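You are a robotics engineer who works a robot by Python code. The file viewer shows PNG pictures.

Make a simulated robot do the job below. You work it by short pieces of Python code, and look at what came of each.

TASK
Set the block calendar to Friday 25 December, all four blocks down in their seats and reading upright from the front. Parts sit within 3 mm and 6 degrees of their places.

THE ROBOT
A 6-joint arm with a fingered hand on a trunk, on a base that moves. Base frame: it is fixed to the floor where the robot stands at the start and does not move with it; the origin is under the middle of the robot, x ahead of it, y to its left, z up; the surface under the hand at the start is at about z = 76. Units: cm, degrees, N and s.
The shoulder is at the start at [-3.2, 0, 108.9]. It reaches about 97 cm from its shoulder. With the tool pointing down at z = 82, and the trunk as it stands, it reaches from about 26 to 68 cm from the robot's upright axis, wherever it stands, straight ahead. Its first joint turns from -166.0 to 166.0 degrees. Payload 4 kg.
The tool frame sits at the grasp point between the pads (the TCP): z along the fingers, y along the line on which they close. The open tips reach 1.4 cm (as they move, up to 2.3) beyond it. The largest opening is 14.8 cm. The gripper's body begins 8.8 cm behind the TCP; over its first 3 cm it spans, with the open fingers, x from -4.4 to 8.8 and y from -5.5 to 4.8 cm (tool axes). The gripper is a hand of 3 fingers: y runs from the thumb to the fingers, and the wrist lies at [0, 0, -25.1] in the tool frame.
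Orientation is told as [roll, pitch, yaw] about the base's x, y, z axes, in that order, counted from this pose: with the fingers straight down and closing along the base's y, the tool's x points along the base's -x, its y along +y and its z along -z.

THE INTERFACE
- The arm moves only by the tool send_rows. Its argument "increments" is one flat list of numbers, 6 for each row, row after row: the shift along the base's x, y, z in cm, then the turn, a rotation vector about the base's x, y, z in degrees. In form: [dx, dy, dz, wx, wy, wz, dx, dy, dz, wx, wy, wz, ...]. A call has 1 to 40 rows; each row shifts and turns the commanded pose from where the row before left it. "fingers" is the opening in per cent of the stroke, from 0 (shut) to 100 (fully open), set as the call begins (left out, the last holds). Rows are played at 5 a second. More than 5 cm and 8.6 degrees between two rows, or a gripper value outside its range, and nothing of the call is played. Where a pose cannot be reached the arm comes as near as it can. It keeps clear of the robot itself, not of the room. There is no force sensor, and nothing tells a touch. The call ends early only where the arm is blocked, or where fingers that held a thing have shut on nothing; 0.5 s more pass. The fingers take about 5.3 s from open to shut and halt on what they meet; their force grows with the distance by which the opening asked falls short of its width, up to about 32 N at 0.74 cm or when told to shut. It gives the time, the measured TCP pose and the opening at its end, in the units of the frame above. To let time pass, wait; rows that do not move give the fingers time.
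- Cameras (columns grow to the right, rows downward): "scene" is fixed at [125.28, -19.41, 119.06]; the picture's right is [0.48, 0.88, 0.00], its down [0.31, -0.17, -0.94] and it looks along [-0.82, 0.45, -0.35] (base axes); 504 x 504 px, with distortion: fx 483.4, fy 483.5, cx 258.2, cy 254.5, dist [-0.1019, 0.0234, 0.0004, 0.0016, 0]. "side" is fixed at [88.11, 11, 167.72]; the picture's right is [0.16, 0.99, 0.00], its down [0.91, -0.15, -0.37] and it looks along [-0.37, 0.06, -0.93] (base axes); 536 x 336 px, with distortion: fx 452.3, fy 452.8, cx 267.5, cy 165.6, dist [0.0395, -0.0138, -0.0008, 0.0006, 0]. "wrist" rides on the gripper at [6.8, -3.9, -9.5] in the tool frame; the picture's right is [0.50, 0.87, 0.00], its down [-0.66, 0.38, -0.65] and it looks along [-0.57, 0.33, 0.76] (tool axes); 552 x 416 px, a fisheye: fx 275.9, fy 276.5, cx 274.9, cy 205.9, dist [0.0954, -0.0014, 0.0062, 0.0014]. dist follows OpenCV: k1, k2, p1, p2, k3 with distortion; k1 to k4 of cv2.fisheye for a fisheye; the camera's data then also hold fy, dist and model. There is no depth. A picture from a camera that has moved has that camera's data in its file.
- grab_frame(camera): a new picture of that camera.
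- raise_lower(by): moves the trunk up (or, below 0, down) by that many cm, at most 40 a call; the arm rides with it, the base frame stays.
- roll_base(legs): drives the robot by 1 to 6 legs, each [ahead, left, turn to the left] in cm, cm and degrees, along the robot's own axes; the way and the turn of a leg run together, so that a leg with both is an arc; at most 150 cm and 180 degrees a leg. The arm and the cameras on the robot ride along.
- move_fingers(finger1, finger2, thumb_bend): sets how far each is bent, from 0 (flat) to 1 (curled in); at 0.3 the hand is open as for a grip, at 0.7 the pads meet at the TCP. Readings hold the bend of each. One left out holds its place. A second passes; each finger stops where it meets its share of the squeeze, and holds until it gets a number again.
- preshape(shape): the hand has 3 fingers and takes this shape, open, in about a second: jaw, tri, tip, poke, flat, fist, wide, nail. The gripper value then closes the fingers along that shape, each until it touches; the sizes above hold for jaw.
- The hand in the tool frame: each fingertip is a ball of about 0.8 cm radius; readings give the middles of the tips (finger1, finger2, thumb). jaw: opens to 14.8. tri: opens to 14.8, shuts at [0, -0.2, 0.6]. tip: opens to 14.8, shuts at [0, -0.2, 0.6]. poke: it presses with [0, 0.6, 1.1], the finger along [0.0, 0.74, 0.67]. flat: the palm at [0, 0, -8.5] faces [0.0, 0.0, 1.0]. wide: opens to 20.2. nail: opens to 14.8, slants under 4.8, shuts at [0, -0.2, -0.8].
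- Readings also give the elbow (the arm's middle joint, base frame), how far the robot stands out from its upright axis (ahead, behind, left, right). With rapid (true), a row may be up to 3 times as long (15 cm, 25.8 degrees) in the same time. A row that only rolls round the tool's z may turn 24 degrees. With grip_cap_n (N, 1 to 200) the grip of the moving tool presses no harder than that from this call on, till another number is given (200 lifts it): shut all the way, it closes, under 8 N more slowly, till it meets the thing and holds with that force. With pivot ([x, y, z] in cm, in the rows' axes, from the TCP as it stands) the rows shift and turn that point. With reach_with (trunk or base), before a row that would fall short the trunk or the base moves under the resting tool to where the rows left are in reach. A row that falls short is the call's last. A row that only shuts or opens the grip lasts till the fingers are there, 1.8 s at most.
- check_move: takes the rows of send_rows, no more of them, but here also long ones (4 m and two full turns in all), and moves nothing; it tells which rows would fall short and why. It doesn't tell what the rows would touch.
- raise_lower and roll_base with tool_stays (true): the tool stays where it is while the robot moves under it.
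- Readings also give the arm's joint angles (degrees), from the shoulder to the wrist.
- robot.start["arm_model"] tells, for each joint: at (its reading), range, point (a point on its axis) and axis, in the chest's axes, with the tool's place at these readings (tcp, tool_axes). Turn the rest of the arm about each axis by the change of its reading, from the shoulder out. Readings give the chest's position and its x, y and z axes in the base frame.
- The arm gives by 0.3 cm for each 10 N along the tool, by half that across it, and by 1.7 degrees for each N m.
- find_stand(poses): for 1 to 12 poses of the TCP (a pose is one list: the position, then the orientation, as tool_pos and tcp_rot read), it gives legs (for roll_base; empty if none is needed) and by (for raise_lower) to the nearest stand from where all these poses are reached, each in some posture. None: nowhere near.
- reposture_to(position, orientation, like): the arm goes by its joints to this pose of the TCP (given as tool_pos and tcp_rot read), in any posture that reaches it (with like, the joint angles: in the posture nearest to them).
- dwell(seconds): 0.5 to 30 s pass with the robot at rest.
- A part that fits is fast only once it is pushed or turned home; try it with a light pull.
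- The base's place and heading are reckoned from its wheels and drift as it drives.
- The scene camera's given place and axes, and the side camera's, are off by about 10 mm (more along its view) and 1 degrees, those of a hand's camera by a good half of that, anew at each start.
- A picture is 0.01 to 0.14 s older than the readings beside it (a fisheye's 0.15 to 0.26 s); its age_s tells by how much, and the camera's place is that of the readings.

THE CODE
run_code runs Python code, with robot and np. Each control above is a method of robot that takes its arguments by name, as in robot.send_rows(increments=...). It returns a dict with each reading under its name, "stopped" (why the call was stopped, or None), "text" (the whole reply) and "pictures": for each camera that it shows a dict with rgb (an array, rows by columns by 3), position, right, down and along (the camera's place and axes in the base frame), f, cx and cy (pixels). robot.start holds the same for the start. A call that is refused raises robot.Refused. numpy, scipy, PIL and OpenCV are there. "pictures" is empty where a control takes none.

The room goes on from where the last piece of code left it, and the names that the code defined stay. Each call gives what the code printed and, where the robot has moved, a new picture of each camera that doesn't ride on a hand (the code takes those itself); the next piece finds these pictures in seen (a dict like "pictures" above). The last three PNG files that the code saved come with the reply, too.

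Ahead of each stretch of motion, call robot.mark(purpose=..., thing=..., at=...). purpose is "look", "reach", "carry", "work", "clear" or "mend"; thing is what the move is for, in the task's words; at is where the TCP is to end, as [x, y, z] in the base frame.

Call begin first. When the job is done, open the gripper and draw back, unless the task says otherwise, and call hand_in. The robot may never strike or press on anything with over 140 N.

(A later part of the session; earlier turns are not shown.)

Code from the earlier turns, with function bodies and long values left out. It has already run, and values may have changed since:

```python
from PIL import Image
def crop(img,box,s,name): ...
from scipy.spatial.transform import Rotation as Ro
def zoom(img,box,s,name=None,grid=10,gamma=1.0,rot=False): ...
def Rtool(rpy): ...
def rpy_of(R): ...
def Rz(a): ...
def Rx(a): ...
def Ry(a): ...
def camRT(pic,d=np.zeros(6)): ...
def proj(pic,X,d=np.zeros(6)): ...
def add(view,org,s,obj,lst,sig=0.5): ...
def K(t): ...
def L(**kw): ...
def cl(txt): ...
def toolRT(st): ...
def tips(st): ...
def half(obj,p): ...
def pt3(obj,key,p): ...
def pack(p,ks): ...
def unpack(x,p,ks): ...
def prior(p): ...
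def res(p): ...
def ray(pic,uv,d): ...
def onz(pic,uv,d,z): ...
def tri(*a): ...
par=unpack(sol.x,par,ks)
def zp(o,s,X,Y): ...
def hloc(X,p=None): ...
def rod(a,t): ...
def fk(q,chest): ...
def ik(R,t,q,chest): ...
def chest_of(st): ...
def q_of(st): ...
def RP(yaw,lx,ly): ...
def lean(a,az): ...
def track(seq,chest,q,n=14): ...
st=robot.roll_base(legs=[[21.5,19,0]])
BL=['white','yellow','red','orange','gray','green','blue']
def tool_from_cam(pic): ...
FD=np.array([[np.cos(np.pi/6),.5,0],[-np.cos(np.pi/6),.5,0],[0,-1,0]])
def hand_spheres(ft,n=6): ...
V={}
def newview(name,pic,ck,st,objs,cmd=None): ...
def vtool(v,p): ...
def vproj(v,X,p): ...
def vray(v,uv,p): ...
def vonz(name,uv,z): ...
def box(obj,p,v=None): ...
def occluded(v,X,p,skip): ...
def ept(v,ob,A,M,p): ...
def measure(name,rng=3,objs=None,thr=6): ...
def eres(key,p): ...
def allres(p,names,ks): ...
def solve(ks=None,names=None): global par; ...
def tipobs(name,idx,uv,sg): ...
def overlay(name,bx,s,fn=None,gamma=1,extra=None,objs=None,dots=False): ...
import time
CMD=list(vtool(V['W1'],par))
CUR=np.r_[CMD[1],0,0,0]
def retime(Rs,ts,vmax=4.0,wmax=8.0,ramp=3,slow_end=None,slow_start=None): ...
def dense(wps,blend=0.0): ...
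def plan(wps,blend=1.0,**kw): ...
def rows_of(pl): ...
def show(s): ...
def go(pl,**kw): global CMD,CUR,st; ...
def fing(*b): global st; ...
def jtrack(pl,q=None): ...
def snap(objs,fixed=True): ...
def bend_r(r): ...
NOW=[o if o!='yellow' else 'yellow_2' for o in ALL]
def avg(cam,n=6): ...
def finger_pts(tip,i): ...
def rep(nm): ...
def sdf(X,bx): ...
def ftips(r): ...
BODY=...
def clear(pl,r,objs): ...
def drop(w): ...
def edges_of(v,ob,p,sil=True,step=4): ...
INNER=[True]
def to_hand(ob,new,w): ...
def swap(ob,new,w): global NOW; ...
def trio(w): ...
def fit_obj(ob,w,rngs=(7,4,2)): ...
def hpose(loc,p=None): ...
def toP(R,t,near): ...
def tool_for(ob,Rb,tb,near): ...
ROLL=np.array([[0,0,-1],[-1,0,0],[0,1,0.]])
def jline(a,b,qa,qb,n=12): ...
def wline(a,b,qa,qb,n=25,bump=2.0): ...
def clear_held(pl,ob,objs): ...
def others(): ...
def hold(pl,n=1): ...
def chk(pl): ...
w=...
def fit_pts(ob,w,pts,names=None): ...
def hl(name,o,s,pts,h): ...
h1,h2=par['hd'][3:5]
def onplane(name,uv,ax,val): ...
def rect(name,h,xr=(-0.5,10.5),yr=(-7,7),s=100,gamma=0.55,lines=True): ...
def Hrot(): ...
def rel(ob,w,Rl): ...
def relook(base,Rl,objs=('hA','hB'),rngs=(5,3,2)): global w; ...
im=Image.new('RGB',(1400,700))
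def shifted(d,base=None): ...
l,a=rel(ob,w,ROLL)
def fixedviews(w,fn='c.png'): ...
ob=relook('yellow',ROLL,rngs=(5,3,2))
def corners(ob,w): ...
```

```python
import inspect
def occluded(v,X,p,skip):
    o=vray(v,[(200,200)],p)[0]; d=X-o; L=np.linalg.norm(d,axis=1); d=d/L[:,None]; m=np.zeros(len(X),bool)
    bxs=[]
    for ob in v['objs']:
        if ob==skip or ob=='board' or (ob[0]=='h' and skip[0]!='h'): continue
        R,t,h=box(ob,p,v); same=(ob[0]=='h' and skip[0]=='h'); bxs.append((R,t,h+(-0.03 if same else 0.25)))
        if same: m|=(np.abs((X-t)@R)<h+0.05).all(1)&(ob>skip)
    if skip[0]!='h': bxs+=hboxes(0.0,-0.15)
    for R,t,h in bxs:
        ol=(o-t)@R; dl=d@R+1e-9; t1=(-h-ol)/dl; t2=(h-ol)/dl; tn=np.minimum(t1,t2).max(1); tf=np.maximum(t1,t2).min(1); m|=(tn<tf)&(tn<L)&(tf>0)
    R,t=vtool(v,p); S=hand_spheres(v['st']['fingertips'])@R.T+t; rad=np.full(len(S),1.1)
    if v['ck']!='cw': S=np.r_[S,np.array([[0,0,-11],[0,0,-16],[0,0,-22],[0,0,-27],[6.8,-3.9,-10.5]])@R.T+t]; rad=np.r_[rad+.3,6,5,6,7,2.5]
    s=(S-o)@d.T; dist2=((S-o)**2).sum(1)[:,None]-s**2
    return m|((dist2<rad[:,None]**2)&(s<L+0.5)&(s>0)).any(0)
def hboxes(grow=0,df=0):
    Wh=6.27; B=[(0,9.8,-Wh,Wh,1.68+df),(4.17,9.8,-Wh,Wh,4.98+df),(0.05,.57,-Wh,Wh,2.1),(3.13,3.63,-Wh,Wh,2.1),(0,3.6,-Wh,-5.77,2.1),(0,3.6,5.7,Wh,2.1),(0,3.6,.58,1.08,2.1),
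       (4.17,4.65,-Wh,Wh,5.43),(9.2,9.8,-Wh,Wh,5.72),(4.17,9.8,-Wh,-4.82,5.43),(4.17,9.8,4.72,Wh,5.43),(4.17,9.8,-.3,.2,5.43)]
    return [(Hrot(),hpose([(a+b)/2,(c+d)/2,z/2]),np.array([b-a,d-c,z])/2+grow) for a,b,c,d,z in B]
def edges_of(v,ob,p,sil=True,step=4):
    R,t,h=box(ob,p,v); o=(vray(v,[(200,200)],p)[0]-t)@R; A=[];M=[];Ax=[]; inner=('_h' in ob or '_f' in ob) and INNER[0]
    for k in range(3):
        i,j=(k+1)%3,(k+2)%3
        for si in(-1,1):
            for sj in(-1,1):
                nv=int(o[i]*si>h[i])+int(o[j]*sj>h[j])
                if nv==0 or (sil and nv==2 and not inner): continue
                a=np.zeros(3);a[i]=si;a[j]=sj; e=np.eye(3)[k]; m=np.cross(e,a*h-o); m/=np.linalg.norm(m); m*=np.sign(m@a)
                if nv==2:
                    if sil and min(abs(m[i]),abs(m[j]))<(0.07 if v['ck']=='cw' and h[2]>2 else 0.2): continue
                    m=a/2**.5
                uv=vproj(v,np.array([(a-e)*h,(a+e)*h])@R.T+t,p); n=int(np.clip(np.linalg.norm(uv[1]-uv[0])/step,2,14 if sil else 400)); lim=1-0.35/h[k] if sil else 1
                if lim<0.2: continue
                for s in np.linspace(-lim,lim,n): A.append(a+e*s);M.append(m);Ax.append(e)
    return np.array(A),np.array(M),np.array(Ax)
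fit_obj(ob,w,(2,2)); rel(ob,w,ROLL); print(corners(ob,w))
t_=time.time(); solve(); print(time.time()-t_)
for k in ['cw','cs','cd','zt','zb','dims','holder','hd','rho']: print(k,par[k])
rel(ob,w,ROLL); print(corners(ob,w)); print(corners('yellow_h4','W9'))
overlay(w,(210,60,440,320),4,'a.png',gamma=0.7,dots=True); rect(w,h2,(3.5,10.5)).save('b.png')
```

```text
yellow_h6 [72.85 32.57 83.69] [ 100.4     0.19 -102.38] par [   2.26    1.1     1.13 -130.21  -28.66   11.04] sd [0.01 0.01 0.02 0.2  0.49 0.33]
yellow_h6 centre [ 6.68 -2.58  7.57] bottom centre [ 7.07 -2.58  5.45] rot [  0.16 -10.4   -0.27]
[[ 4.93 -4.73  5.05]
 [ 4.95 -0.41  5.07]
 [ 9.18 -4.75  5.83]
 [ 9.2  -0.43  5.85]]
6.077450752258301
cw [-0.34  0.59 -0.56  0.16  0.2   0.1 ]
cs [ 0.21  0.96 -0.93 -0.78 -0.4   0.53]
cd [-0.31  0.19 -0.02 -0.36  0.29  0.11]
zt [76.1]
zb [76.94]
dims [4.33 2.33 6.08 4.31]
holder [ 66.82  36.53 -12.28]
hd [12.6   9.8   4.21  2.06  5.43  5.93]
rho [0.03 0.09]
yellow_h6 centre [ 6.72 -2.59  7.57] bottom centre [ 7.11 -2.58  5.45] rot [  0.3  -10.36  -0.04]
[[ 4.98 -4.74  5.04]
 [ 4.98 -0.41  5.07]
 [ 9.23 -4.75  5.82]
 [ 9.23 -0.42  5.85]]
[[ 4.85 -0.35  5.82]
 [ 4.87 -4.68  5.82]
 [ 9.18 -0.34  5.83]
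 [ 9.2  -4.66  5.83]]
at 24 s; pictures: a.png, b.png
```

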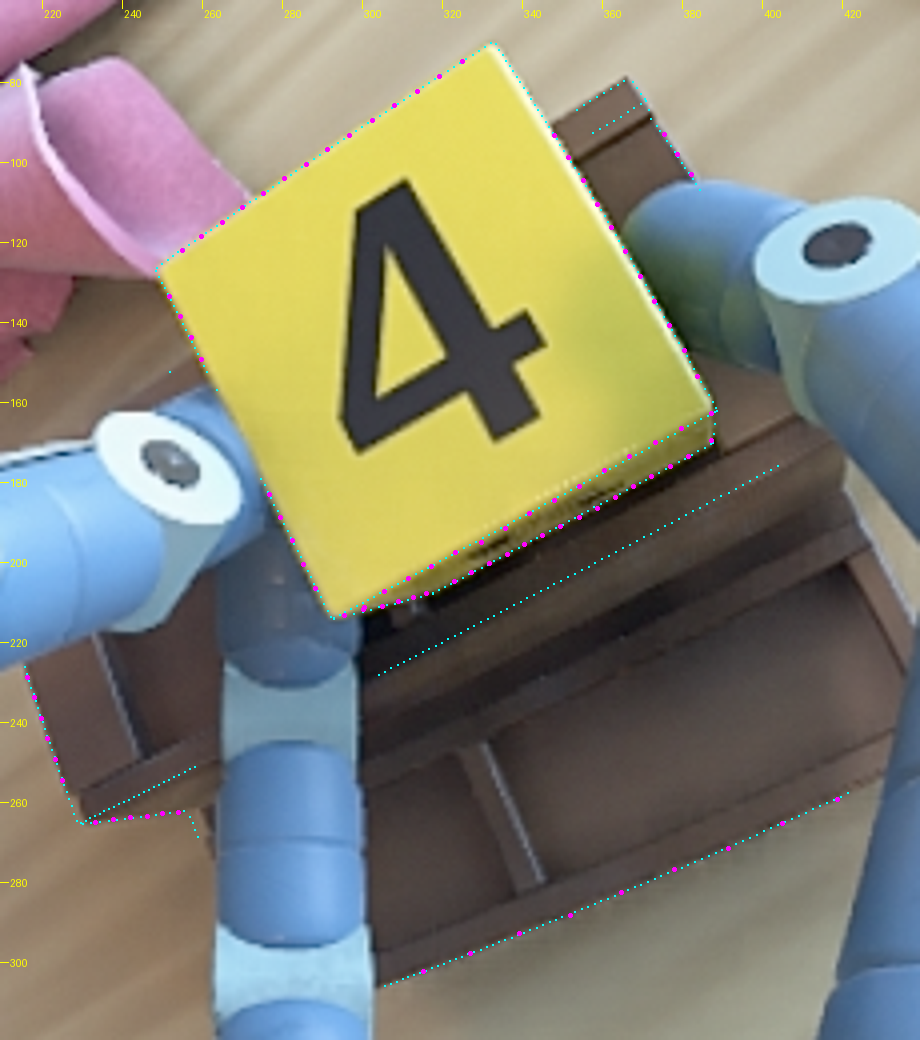

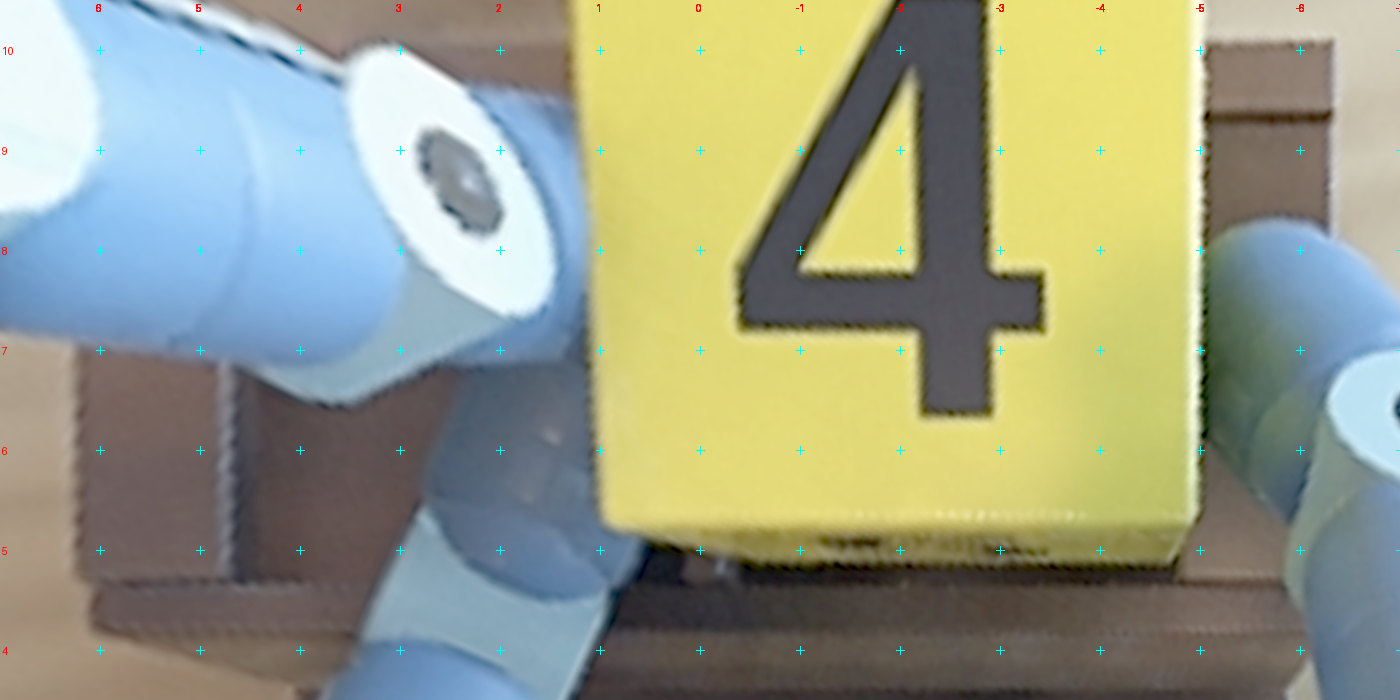

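```python
def servo(ob,Rb,tb):
    d=tool_for(ob,Rb,tb,CUR[3]); R,t=vtool(V[w],par); return toP(RP(*d[3:])@R.T@CMD[0],CMD[1]+d[:3]-t,CUR[3])
def on_edge(ob,Rl,edge_loc,edge_off,Rt):
    return servo(ob,Hrot()@Rt@Rl,hpose(np.array(edge_loc)-Rt@np.array(edge_off)))
hc=par['dims'][0]/2
wp=[on_edge(ob,ROLL,[x,-2.57,z],[-hc,0,-hc],Ry(a)) for x,z,a in[(4.86,5.16,-10.3),(4.74,5.18,-10),(4.72,5.17,-9),(4.72,5.13,-7)]]
go(hold(np.array(wp),2)); ob=relook('yellow',ROLL,rngs=(4,2,2)); C=corners(ob,w); print(C)
if C[2:,2].max()<5.72 and C[2:,0].max()<9.14:
    wp=[on_edge(ob,ROLL,[x,-2.57,z],[-hc,0,-hc],Ry(a)) for x,z,a in[(4.75,5.1,-5),(4.76,5.07,-2.5),(4.76,5.04,-.5),(4.76,5.02,0)]]
    go(hold(np.array(wp),2)); ob=relook('yellow',ROLL,rngs=(4,2,2)); print(corners(ob,w))
overlay(w,(210,60,440,320),4,'a.png',gamma=0.7,dots=True); fixedviews(w)
```

```text
{'t': 25.5, 'tool_pos': [72.63, 35.22, 84.47], 'tcp_rot': [-47.2, 18.9, 92.8], 'finger_gap': 4.07, 'bend': [0.46, 0.68, 0.71], 'fingertips': [[4.68, 2.43, 0.61], [-0.83, 0.46, 0.72], [-0.05, -0.69, 0.49]], 'joint angles': [-31.9, 40.8, 0.0, 108.0, 66.6, -40.6, 123.8], 'chest position': [10.62, 14.29, 109.38], 'stopped': None}
rows 6 err [ 0.07 -0.16 -0.01] [-0.06 -0.1  -0.09]
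yellow_h7 [72.75 32.65 83.72] [  96.48    0.65 -103.12] par [   2.23    1.13    1.15 -130.67  -29.64   11.24] sd [0.01 0.01 0.02 0.21 0.49 0.33]
d [-0.    0.1   0.08 -0.1   0.02 -0.04]
W12 {'blue': '16 -0.03/0.04', 'hA': '10 0.13/0.21', 'hB': '14 -0.10/0.18', 'yellow_h7': '71 -0.01/0.09'}
yellow_h7 centre [ 6.63 -2.53  7.62] bottom centre [ 6.88 -2.51  5.47] rot [ 0.58 -6.48 -0.88]
[[ 4.69 -4.64  5.2 ]
 [ 4.76 -0.31  5.25]
 [ 8.99 -4.71  5.69]
 [ 9.06 -0.38  5.74]]
at 26 s; pictures: scene, side, a.png, c.png
```

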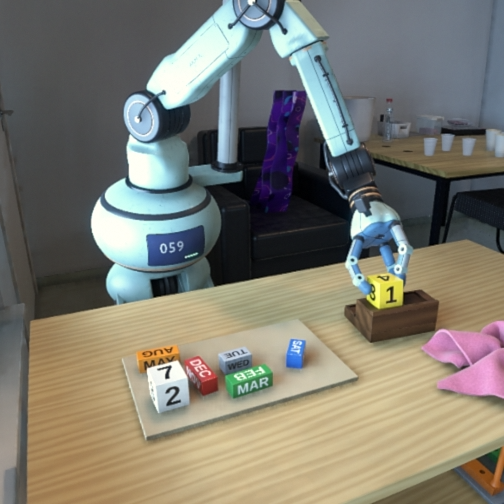

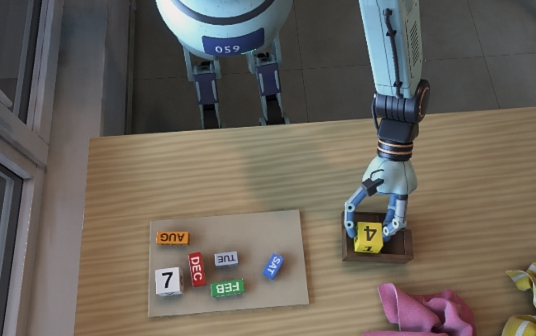

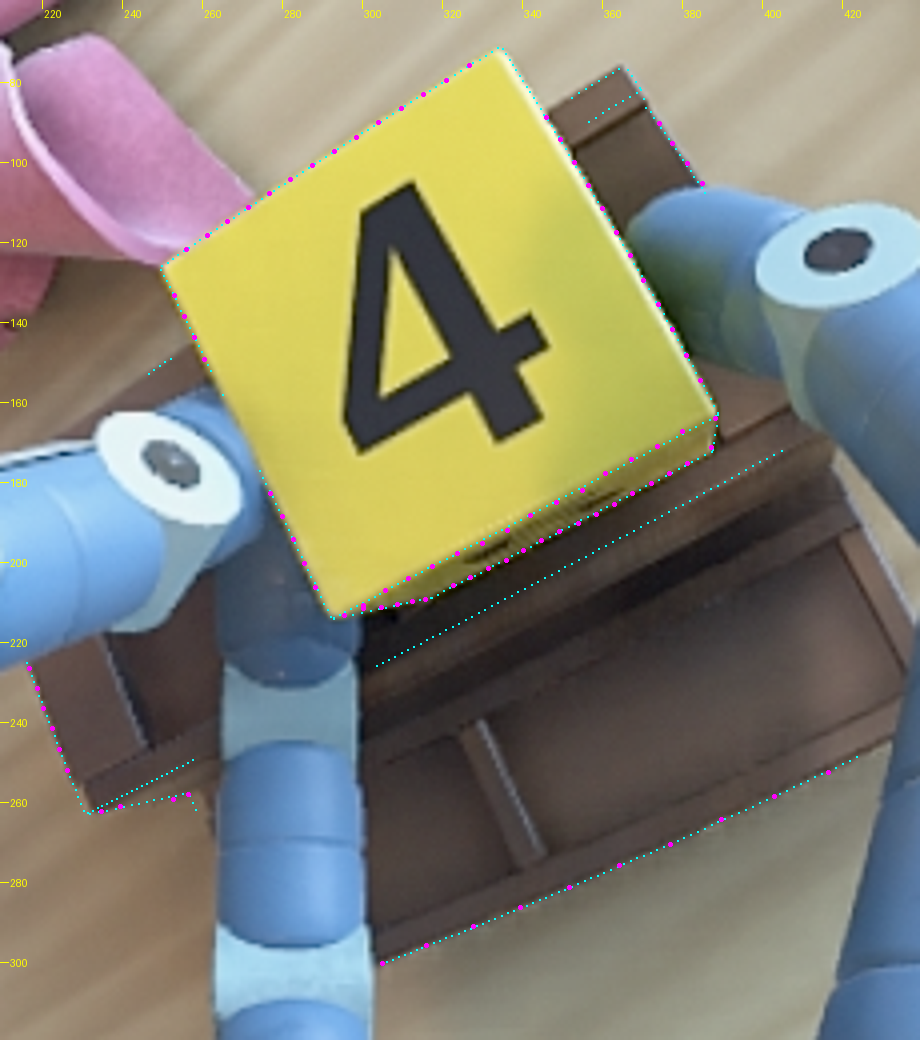

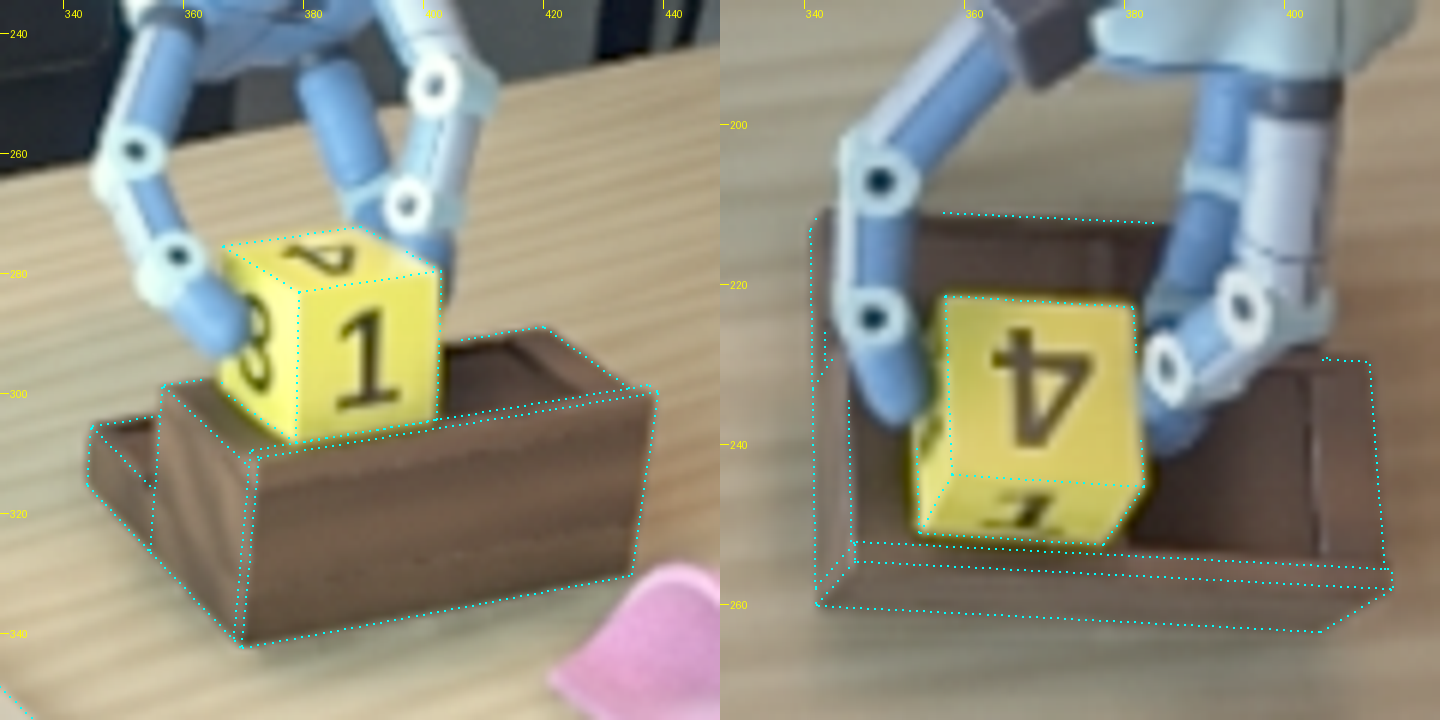

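```python
wp=[on_edge(ob,ROLL,[x,-2.58,z],[-hc,0,-hc],Ry(a)) for x,z,a in[(4.72,5.15,-5),(4.73,5.1,-2.5),(4.74,5.05,-.5),(4.75,5.0,0)]]
go(hold(np.array(wp),2)); ob=relook('yellow',ROLL,rngs=(4,2,2)); print(corners(ob,w))
overlay(w,(210,60,440,320),4,'a.png',gamma=0.7,dots=True); fixedviews(w)
```

```text
{'t': 26.9, 'tool_pos': [72.88, 35.18, 84.1], 'tcp_rot': [-40.6, 17.5, 95.8], 'finger_gap': 4.08, 'bend': [0.46, 0.68, 0.71], 'fingertips': [[4.67, 2.31, 0.6], [-0.83, 0.46, 0.72], [-0.05, -0.69, 0.49]], 'joint angles': [-30.1, 39.7, 0.0, 105.3, 75.8, -33.1, 112.3], 'chest position': [10.6, 14.29, 109.38], 'stopped': None}
rows 6 err [ 0.   -0.08  0.02] [ 0.05 -0.2  -0.03]
yellow_h8 [73.01 32.56 83.33] [  89.76    0.19 -102.23] par [   2.25    1.09    1.11 -130.92  -29.65   11.11] sd [0.02 0.01 0.02 0.21 0.52 0.35]
d [ 0.02  0.04  0.04 -0.05  0.06 -0.06]
W13 {'blue': '12 -0.02/0.04', 'hA': '12 0.25/0.25', 'hB': '16 -0.28/0.32', 'yellow_h8': '71 -0.02/0.10'}
yellow_h8 centre [ 6.9  -2.56  7.22] bottom centre [ 6.89 -2.55  5.05] rot [0.17 0.25 0.05]
[[ 4.72 -0.39  5.07]
 [ 4.72 -4.72  5.06]
 [ 9.05 -0.39  5.05]
 [ 9.05 -4.72  5.04]]
at 27 s; pictures: scene, side, a.png, c.png
```

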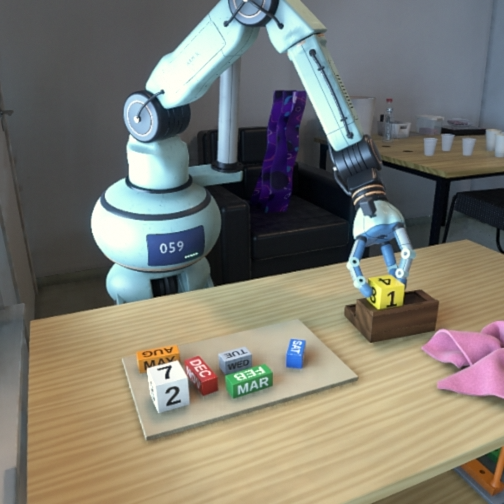

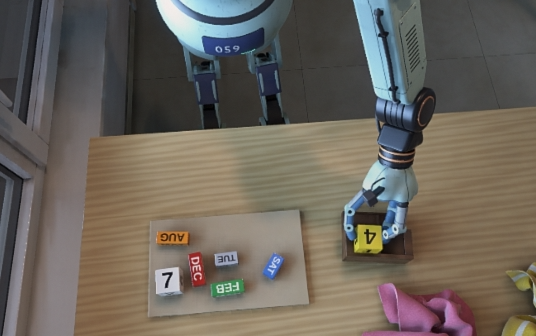

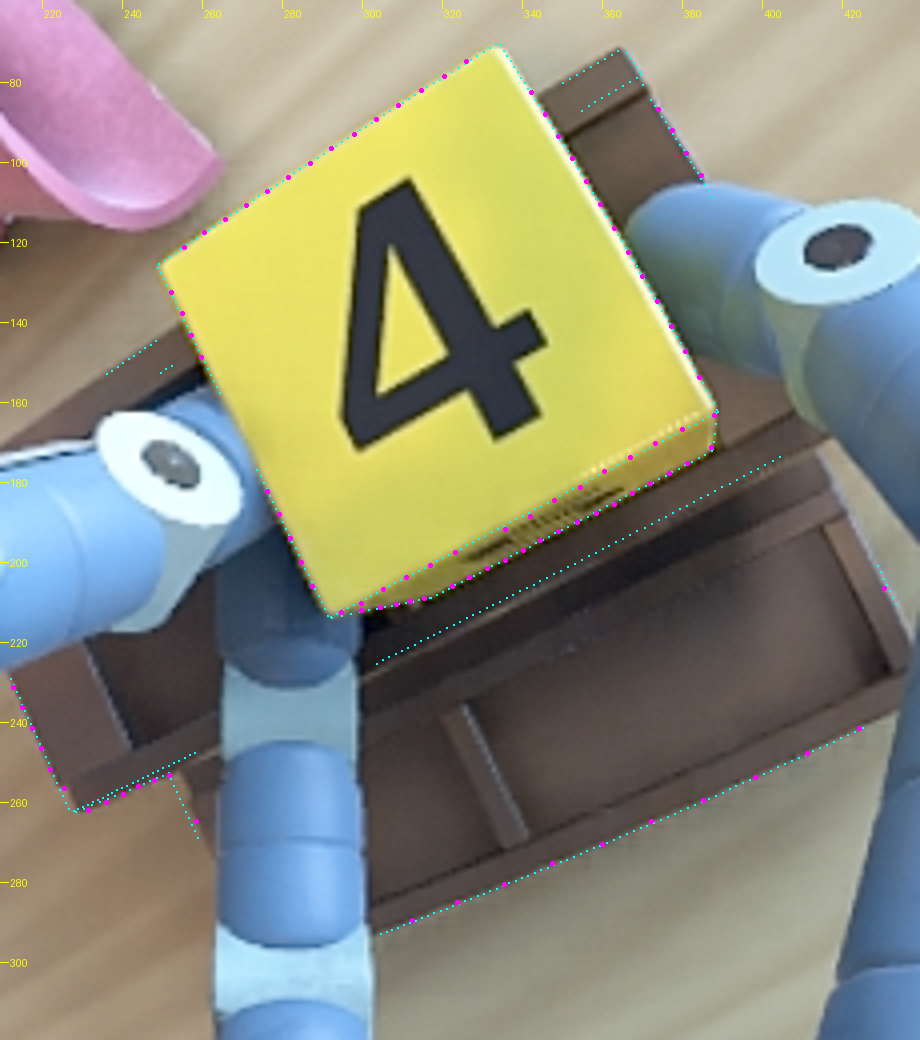

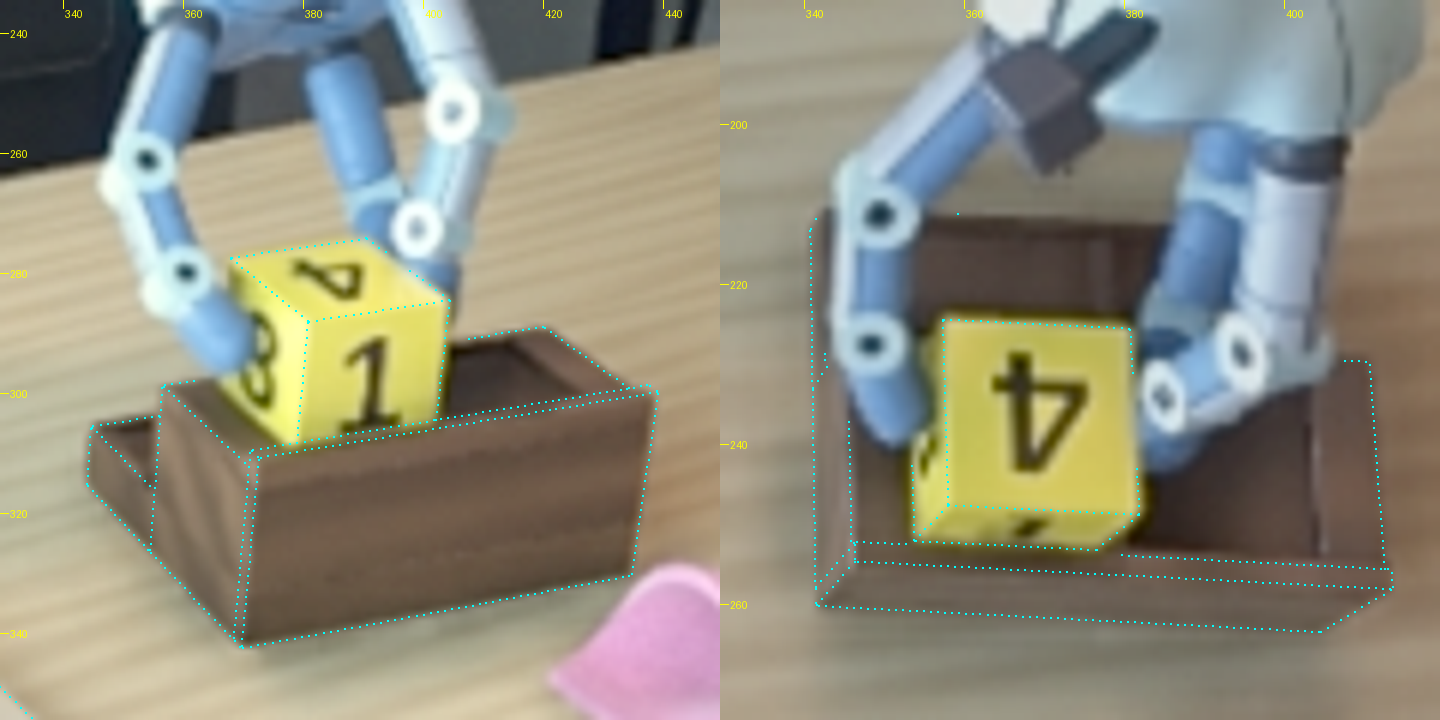

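```python
def clear(pl,r,objs):
    S=hand_spheres(ftips(r)); rad=np.tile(np.r_[np.full(6,.95),np.linspace(.95,.85,6),np.full(6,.83)],3); S=np.r_[S,BODY[:,:3]]; rad=np.r_[rad,BODY[:,3]]
    X=np.concatenate([S@RP(*v[3:]).T+v[:3] for v in pl]); rr=np.tile(rad,len(pl))
    o={ob:round(float((sdf(X,box(ob,par))-rr).min()),2) for ob in objs if ob[0]!='h'}; o['table']=round(float((X[:,2]-rr).min()-par['zt'][0]),2)
    o['holder']=round(float(min((sdf(X,b)-rr).min() for b in hboxes())),2); return o
def to_free(ob,new,w):
    Rb,tb,_=box(ob,par,V[w]); par[new]=np.r_[tb,np.degrees(Ro.from_matrix(Rb).as_rotvec())]
    global NOW
    NOW=[new if o==ob else o for o in NOW]
to_free(ob,'yellow_f',w)
rel_r=[6.0,1.7,1.8]; print(clear([CUR],rel_r,NOW))
Rw_,tw_,hw_=box('white',par); yw=par['white'][2]
ori=[yw-270,0,0]; gW=np.r_[tw_+[0,0,0.6]-RP(*ori)@(FD[2]*(hw_[0]+0.72-0.7)+[0,0,0.57]),ori]; hovW=gW+[0,0,4.2,0,0,0]; print(gW)
a1=shifted([-0.9,0.15,1.4]); a2=shifted([-2.5,0.15,5.5]); b=hovW+[0,0,2.5,0,0,0]
wp=wline(a2,b,q_of(st),[18,53,62,3,56,163],bump=1.5)
pl=hold(plan([a1]+wp+[hovW],blend=1.0,slow_start=1.0,slow_end=1.2),0); J=jtrack(pl); print(len(pl),J[:,3:6].T.round(0))
c=clear(dense([CUR]+list(pl))[::4],rel_r,NOW); print(c)
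if chk(pl) and min(c.values())>0.1:
    robot.mark(purpose='clear',thing='yellow number block (5)',at=[float(x) for x in a2[:3]])
    fing(*[bend_r(r) for r in rel_r])
    w=snap(NOW); fit_obj('yellow_f',w,(3,2)); rel('yellow_f',w,ROLL); overlay(w,(210,60,440,320),4,'a.png',gamma=0.7)
```

```text
{'white': 31.84, 'yellow_f': 0.37, 'red': 28.0, 'orange': 30.35, 'gray': 21.2, 'green': 21.21, 'blue': 12.69, 'board': 9.79, 'table': 5.77, 'holder': 0.45}
[  71.7    -5.48   80.27 -272.58    0.      0.  ]
[-33.  32. 110.  84. -34. 105.] [ 19.  42.  76.   4.  53. 161.]
17 [[ 76.  78.  80.  81.  74.  66.  59.  51.  43.  35.  28.  20.  13.   7.   4.   4.   4.]
 [-33. -33. -34. -31. -23. -14.  -6.   2.  11.  19.  27.  35.  44.  50.  52.  51.  51.]
 [112. 111. 109. 107. 112. 117. 123. 129. 134. 139. 145. 150. 155. 159. 161. 161. 161.]]
{'white': 2.05, 'yellow_f': 0.26, 'red': 4.63, 'orange': 5.36, 'gray': 7.03, 'green': 8.09, 'blue': 8.15, 'board': 6.38, 'table': 5.77, 'holder': 0.45}
every row is in reach
{'t': 28.1, 'tool_pos': [72.92, 35.16, 83.97], 'tcp_rot': [-40.4, 17.4, 95.8], 'finger_gap': 5.75, 'bend': [0.41, 0.65, 0.64], 'fingertips': [[5.29, 3.02, 0.57], [-1.43, 0.76, 0.59], [0.03, -1.84, 0.65]], 'joint angles': [-30.1, 39.8, 0.0, 105.3, 75.6, -33.0, 112.5], 'chest position': [10.61, 14.29, 109.38], 'stopped': None}
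r [6.09 1.62 1.84]
yellow_f [73.03 32.48 83.32] [  89.68    0.21 -102.48] par [ 73.03  32.48  83.32  62.88 -78.03 -78.7 ] sd [0.01 0.01 0.02 0.42 0.29 0.35]
yellow_f centre [ 6.93 -2.63  7.22] bottom centre [ 6.92 -2.62  5.06] rot [ 0.21  0.32 -0.2 ]
at 28 s; pictures: scene, side, a.png
```

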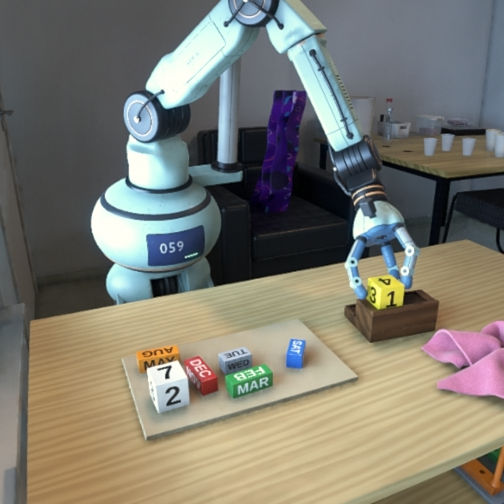

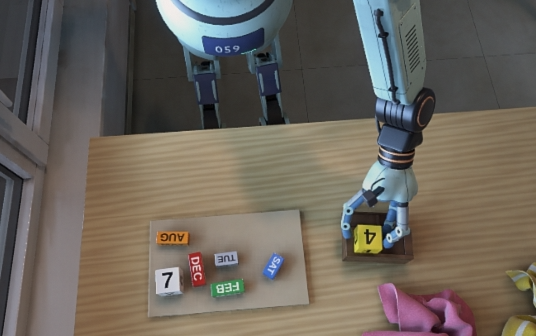

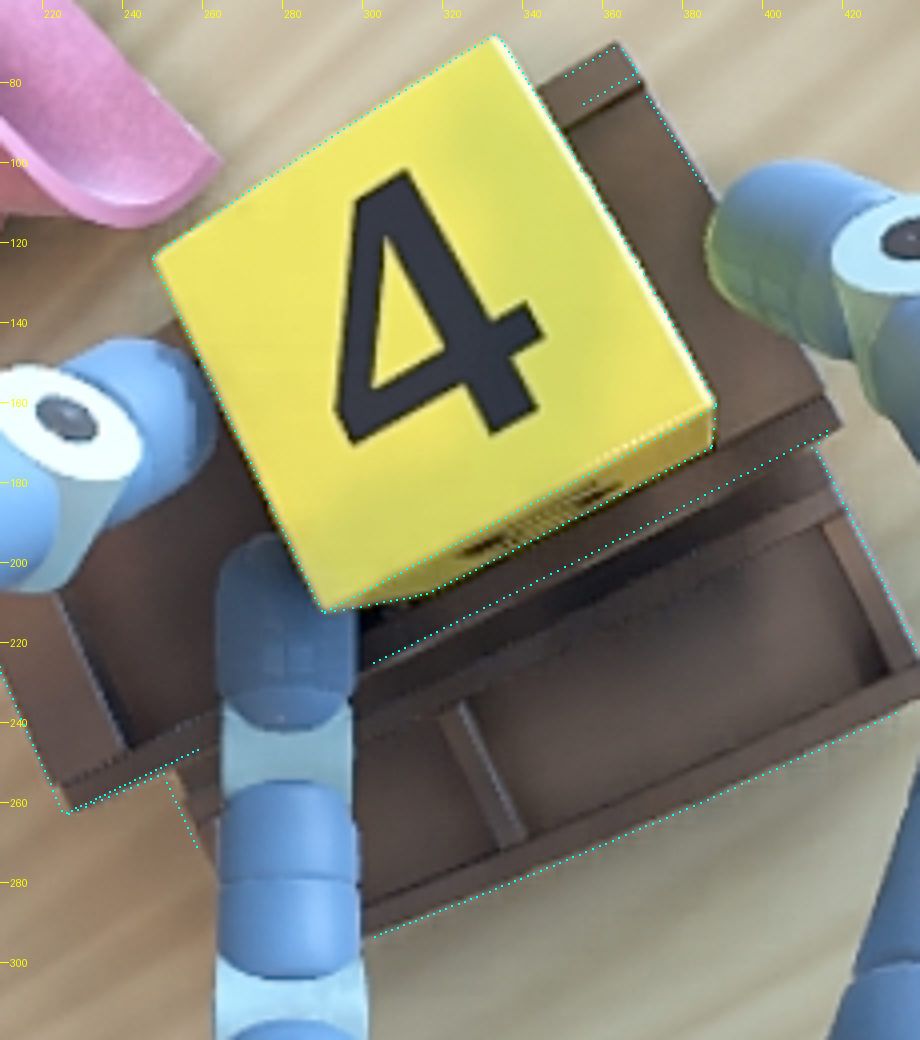

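```python
measure(w,2,['hA','hB','blue'])
robot.mark(purpose='reach',thing='white number block (2)',at=[float(x) for x in gW[:3]])
go(pl)
if not st['stopped']:
    fing(bend_r(2.2),bend_r(2.2),bend_r(5.8))
w=snap(NOW); overlay(w,(0,0,552,416),2,'a.png')
```

```text
{'t': 32.1, 'tool_pos': [71.7, -5.63, 84.46], 'tcp_rot': [0.1, -0.1, 87.7], 'finger_gap': 5.8, 'bend': [0.41, 0.65, 0.64], 'fingertips': [[5.28, 3.12, 0.66], [-1.49, 0.9, 0.63], [0.03, -1.84, 0.65]], 'joint angles': [19.2, 44.4, 0.0, 76.0, 4.0, 51.0, 160.8], 'chest position': [10.62, 14.29, 109.38], 'stopped': None}
rows 17 err [-0.   -0.15 -0.01] [0.1  0.1  0.28]
{'t': 33.3, 'tool_pos': [71.7, -5.62, 84.49], 'tcp_rot': [0.0, -0.1, 87.7], 'finger_gap': 6.22, 'bend': [0.53, 0.62, 0.49], 'fingertips': [[3.4, 1.99, 0.61], [-1.99, 1.27, 0.57], [-0.03, -4.99, 0.75]], 'joint angles': [19.2, 44.3, 0.0, 76.0, 4.1, 51.0, 160.8], 'chest position': [10.61, 14.29, 109.38], 'stopped': None}
r [3.94 2.36 4.99]
at 33 s; pictures: scene, side, a.png
```

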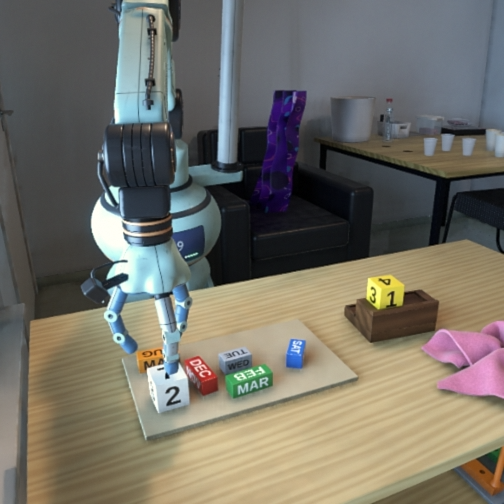

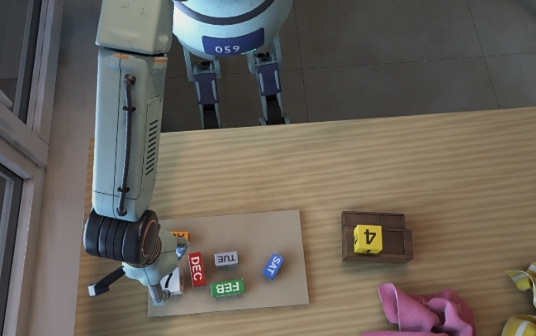

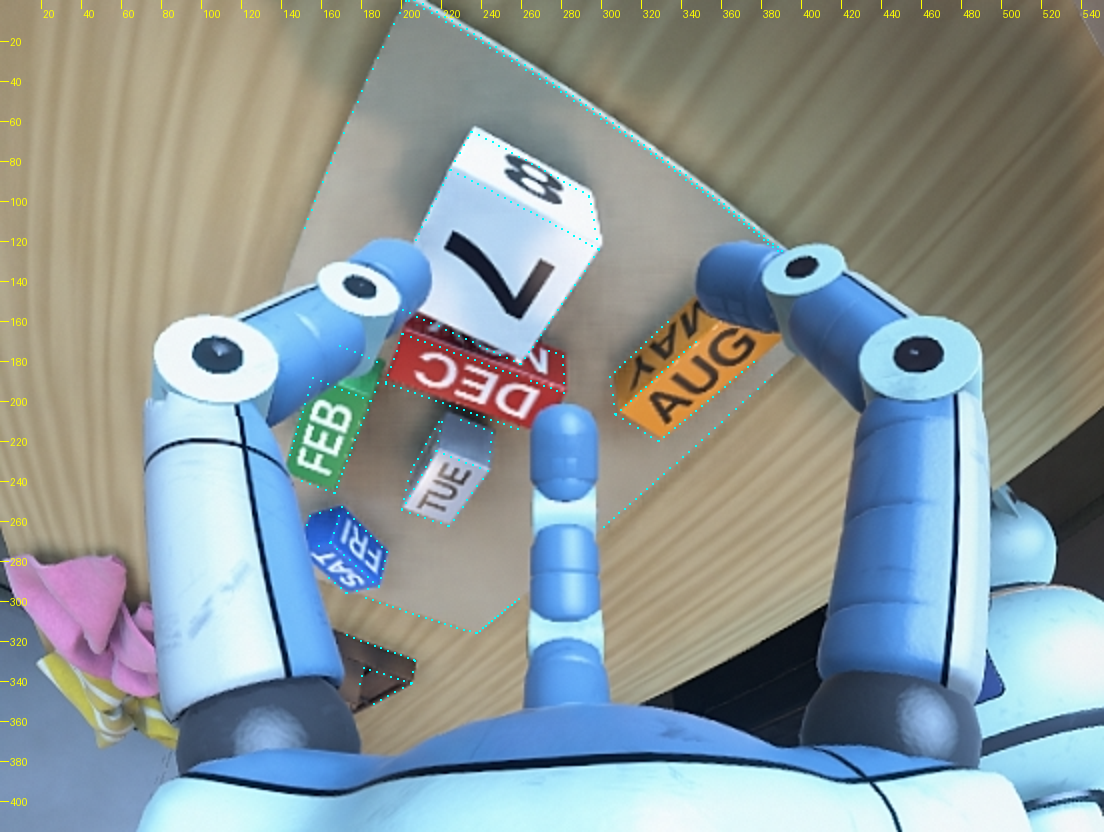

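```python
def static(): return [o for o in others() if o!='hC' and '_f' not in o]
def gfit(w,rngs=(4,2)):
    for r in rngs: measure(w,r,static()); solve(['d'+w],[w])
    solve(); rep(w)
    for k in ['cw','zt','zb','dims','holder','hd','d'+w]+[o for o in static() if o in BL]: print(k,par[k])
gfit(w)
Rw_,tw_,hw_=box('white',par); yw=par['white'][2]
ori=[yw-270,0,0]; gW=np.r_[tw_+[0,0,0.6]-RP(*ori)@(FD[2]*(hw_[0]+0.72-0.7)+[0,0,0.57]),ori]
err=vtool(V[w],par)[1]-CMD[1]; print(gW,err); gW[:3]-=0.7*err; gW[3]-=0.2
pl=hold(plan([gW],vmax=1.5,slow_end=0.8),2); print(clear(pl,[2.3,2.3,5.8],NOW))
go(pl); w=snap(NOW); overlay(w,(100,0,452,316),3,'a.png')
R,t=V[w]['tool']; print((np.array(st['fingertips'])@R.T+t-tw_)@Rw_)
```

```text
W15 {'white': '58 0.00/0.07', 'red': '25 0.00/0.14', 'orange': '29 -0.03/0.08', 'gray': '32 0.00/0.09', 'green': '27 0.04/0.12', 'blue': '26 -0.04/0.06', 'board': '28 0.15/0.33', 'hA': '11 -0.15/0.15', 'hB': '6 -0.13/0.13'}
cw [-0.34  0.59 -0.56  0.16  0.2   0.09]
zt [76.04]
zb [76.88]
dims [4.35 2.35 6.1  4.33]
holder [ 66.81  36.52 -12.36]
hd [12.62  9.83  4.21  1.96  5.47  5.95]
dW15 [ 0.    0.1  -0.06  0.   -0.06 -0.03]
white [73.9  -5.66 -2.64]
red [72.33 -0.37  2.48]
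orange [ 65.47  -4.44 -10.13]
gray [71.39  5.51 -2.11]
green [76.82  5.02 -1.23]
blue [ 74.2   14.33 -40.26]
[  71.71   -5.56   80.23 -272.64    0.      0.  ] [-0.01 -0.05 -0.04]
{'white': 0.33, 'yellow_f': 30.34, 'red': 0.89, 'orange': 2.68, 'gray': 5.07, 'green': 6.4, 'blue': 14.12, 'board': 1.97, 'table': 2.82, 'holder': 28.95}
{'t': 35.0, 'tool_pos': [71.6, -5.77, 80.16], 'tcp_rot': [-0.1, -0.1, 87.2], 'finger_gap': 5.64, 'bend': [0.62, 0.62, 0.44], 'fingertips': [[2.01, 1.06, 0.69], [-1.99, 1.27, 0.57], [0.01, -5.7, 0.57]], 'joint angles': [19.1, 48.5, 0.0, 75.5, 4.3, 47.3, 161.1], 'chest position': [10.61, 14.29, 109.38], 'stopped': None}
rows 8 err [-0.11 -0.24 -0.1 ] [ 0.09 -0.1   0.04]
[[-3.26 -2.18  0.39]
 [-3.46  1.82  0.52]
 [ 3.51 -0.2   0.52]]
at 35 s; pictures: scene, side, a.png
```

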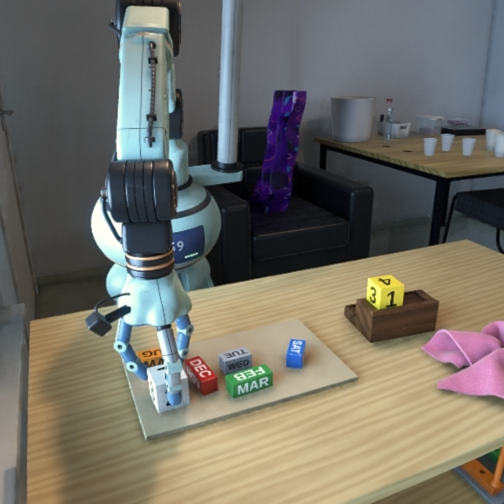

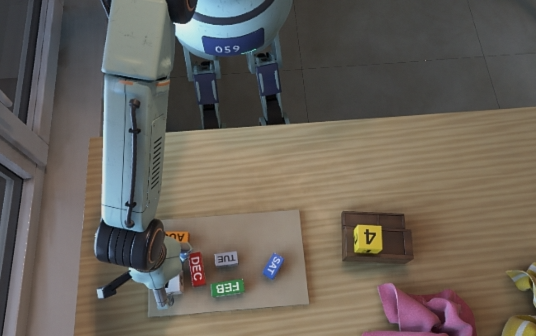

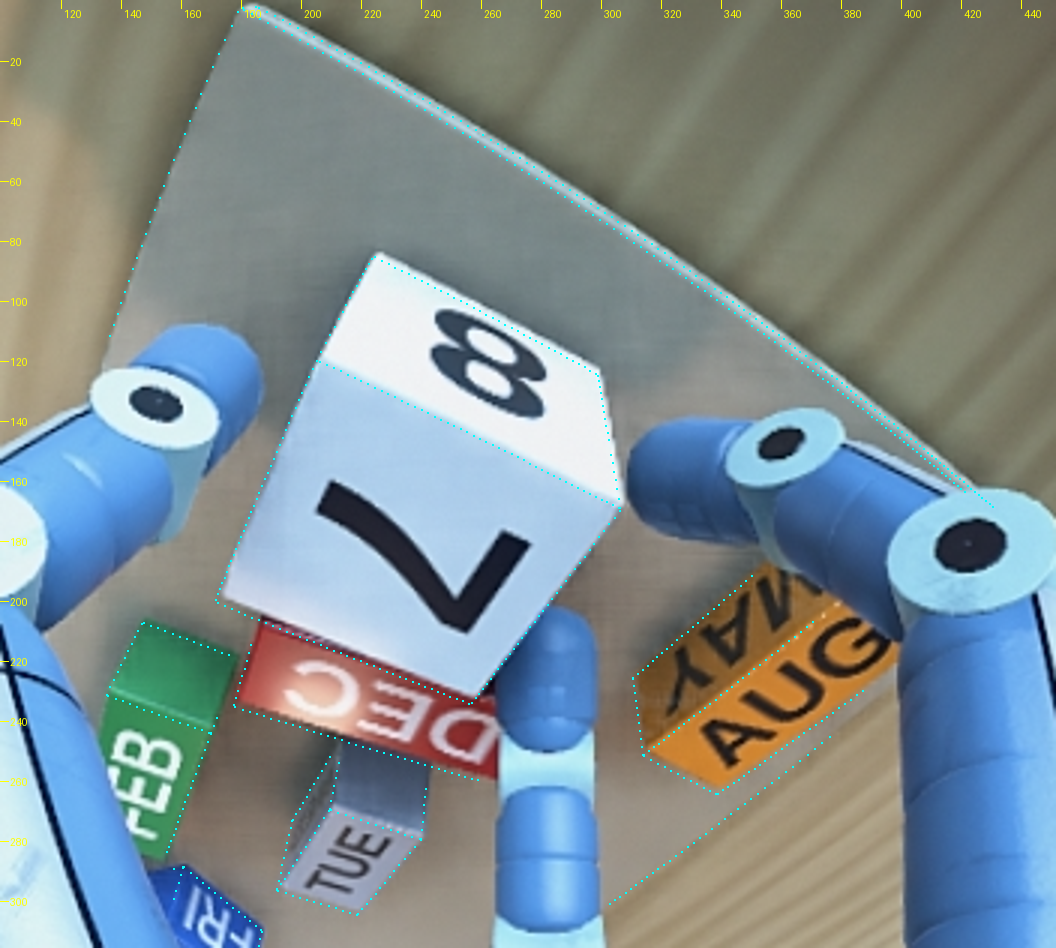

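```python
for r in (3,2): measure(w,r,static()); solve(['d'+w],[w])
fing(bend_r(1.3),bend_r(1.3),bend_r(4.4))
ob=relook('white',np.eye(3),rngs=(8,4,2)); overlay(w,(100,0,452,316),3,'a.png',dots=True)
def tips_in(ob):
    q=par[ob]; return (np.array(st['fingertips'])-q[:3])@Ro.from_rotvec(np.radians(q[3:])).as_matrix()
print(tips_in(ob))
```

```text
{'t': 36.3, 'tool_pos': [71.6, -5.76, 80.14], 'tcp_rot': [0.0, -0.1, 87.2], 'finger_gap': 4.2, 'bend': [0.65, 0.65, 0.49], 'fingertips': [[1.34, 0.83, 0.71], [-1.41, 0.82, 0.77], [-0.05, -4.7, 0.55]], 'joint angles': [19.0, 48.6, 0.0, 75.5, 4.3, 47.3, 161.1], 'chest position': [10.62, 14.29, 109.38], 'stopped': None}
r [1.58 1.63 4.7 ]
white_h9 [73.52 -5.58 79.1 ] [-1.   -0.54 -1.35] par [  -0.12   -1.81    1.09  125.26 -128.59   -1.74] sd [0.01 0.01 0.02 0.51 0.27 0.51]
d [ 0.02  0.1   0.06  0.14  0.02 -0.03]
W17 {'red': '18 0.08/0.35', 'orange': '26 0.05/0.09', 'gray': '31 -0.06/0.10', 'green': '22 -0.08/0.10', 'blue': '15 0.06/0.10', 'white_h9': '76 0.01/0.34'}
white_h9 centre [ 15.57 -39.7    3.04] bottom centre [ 15.59 -39.73   0.87] rot [-0.85 -0.51 11.05]
[[-2.67 -1.4   0.38]
 [-2.59  1.35  0.37]
 [ 2.89 -0.16  0.52]]
at 36 s; pictures: scene, side, a.png
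```

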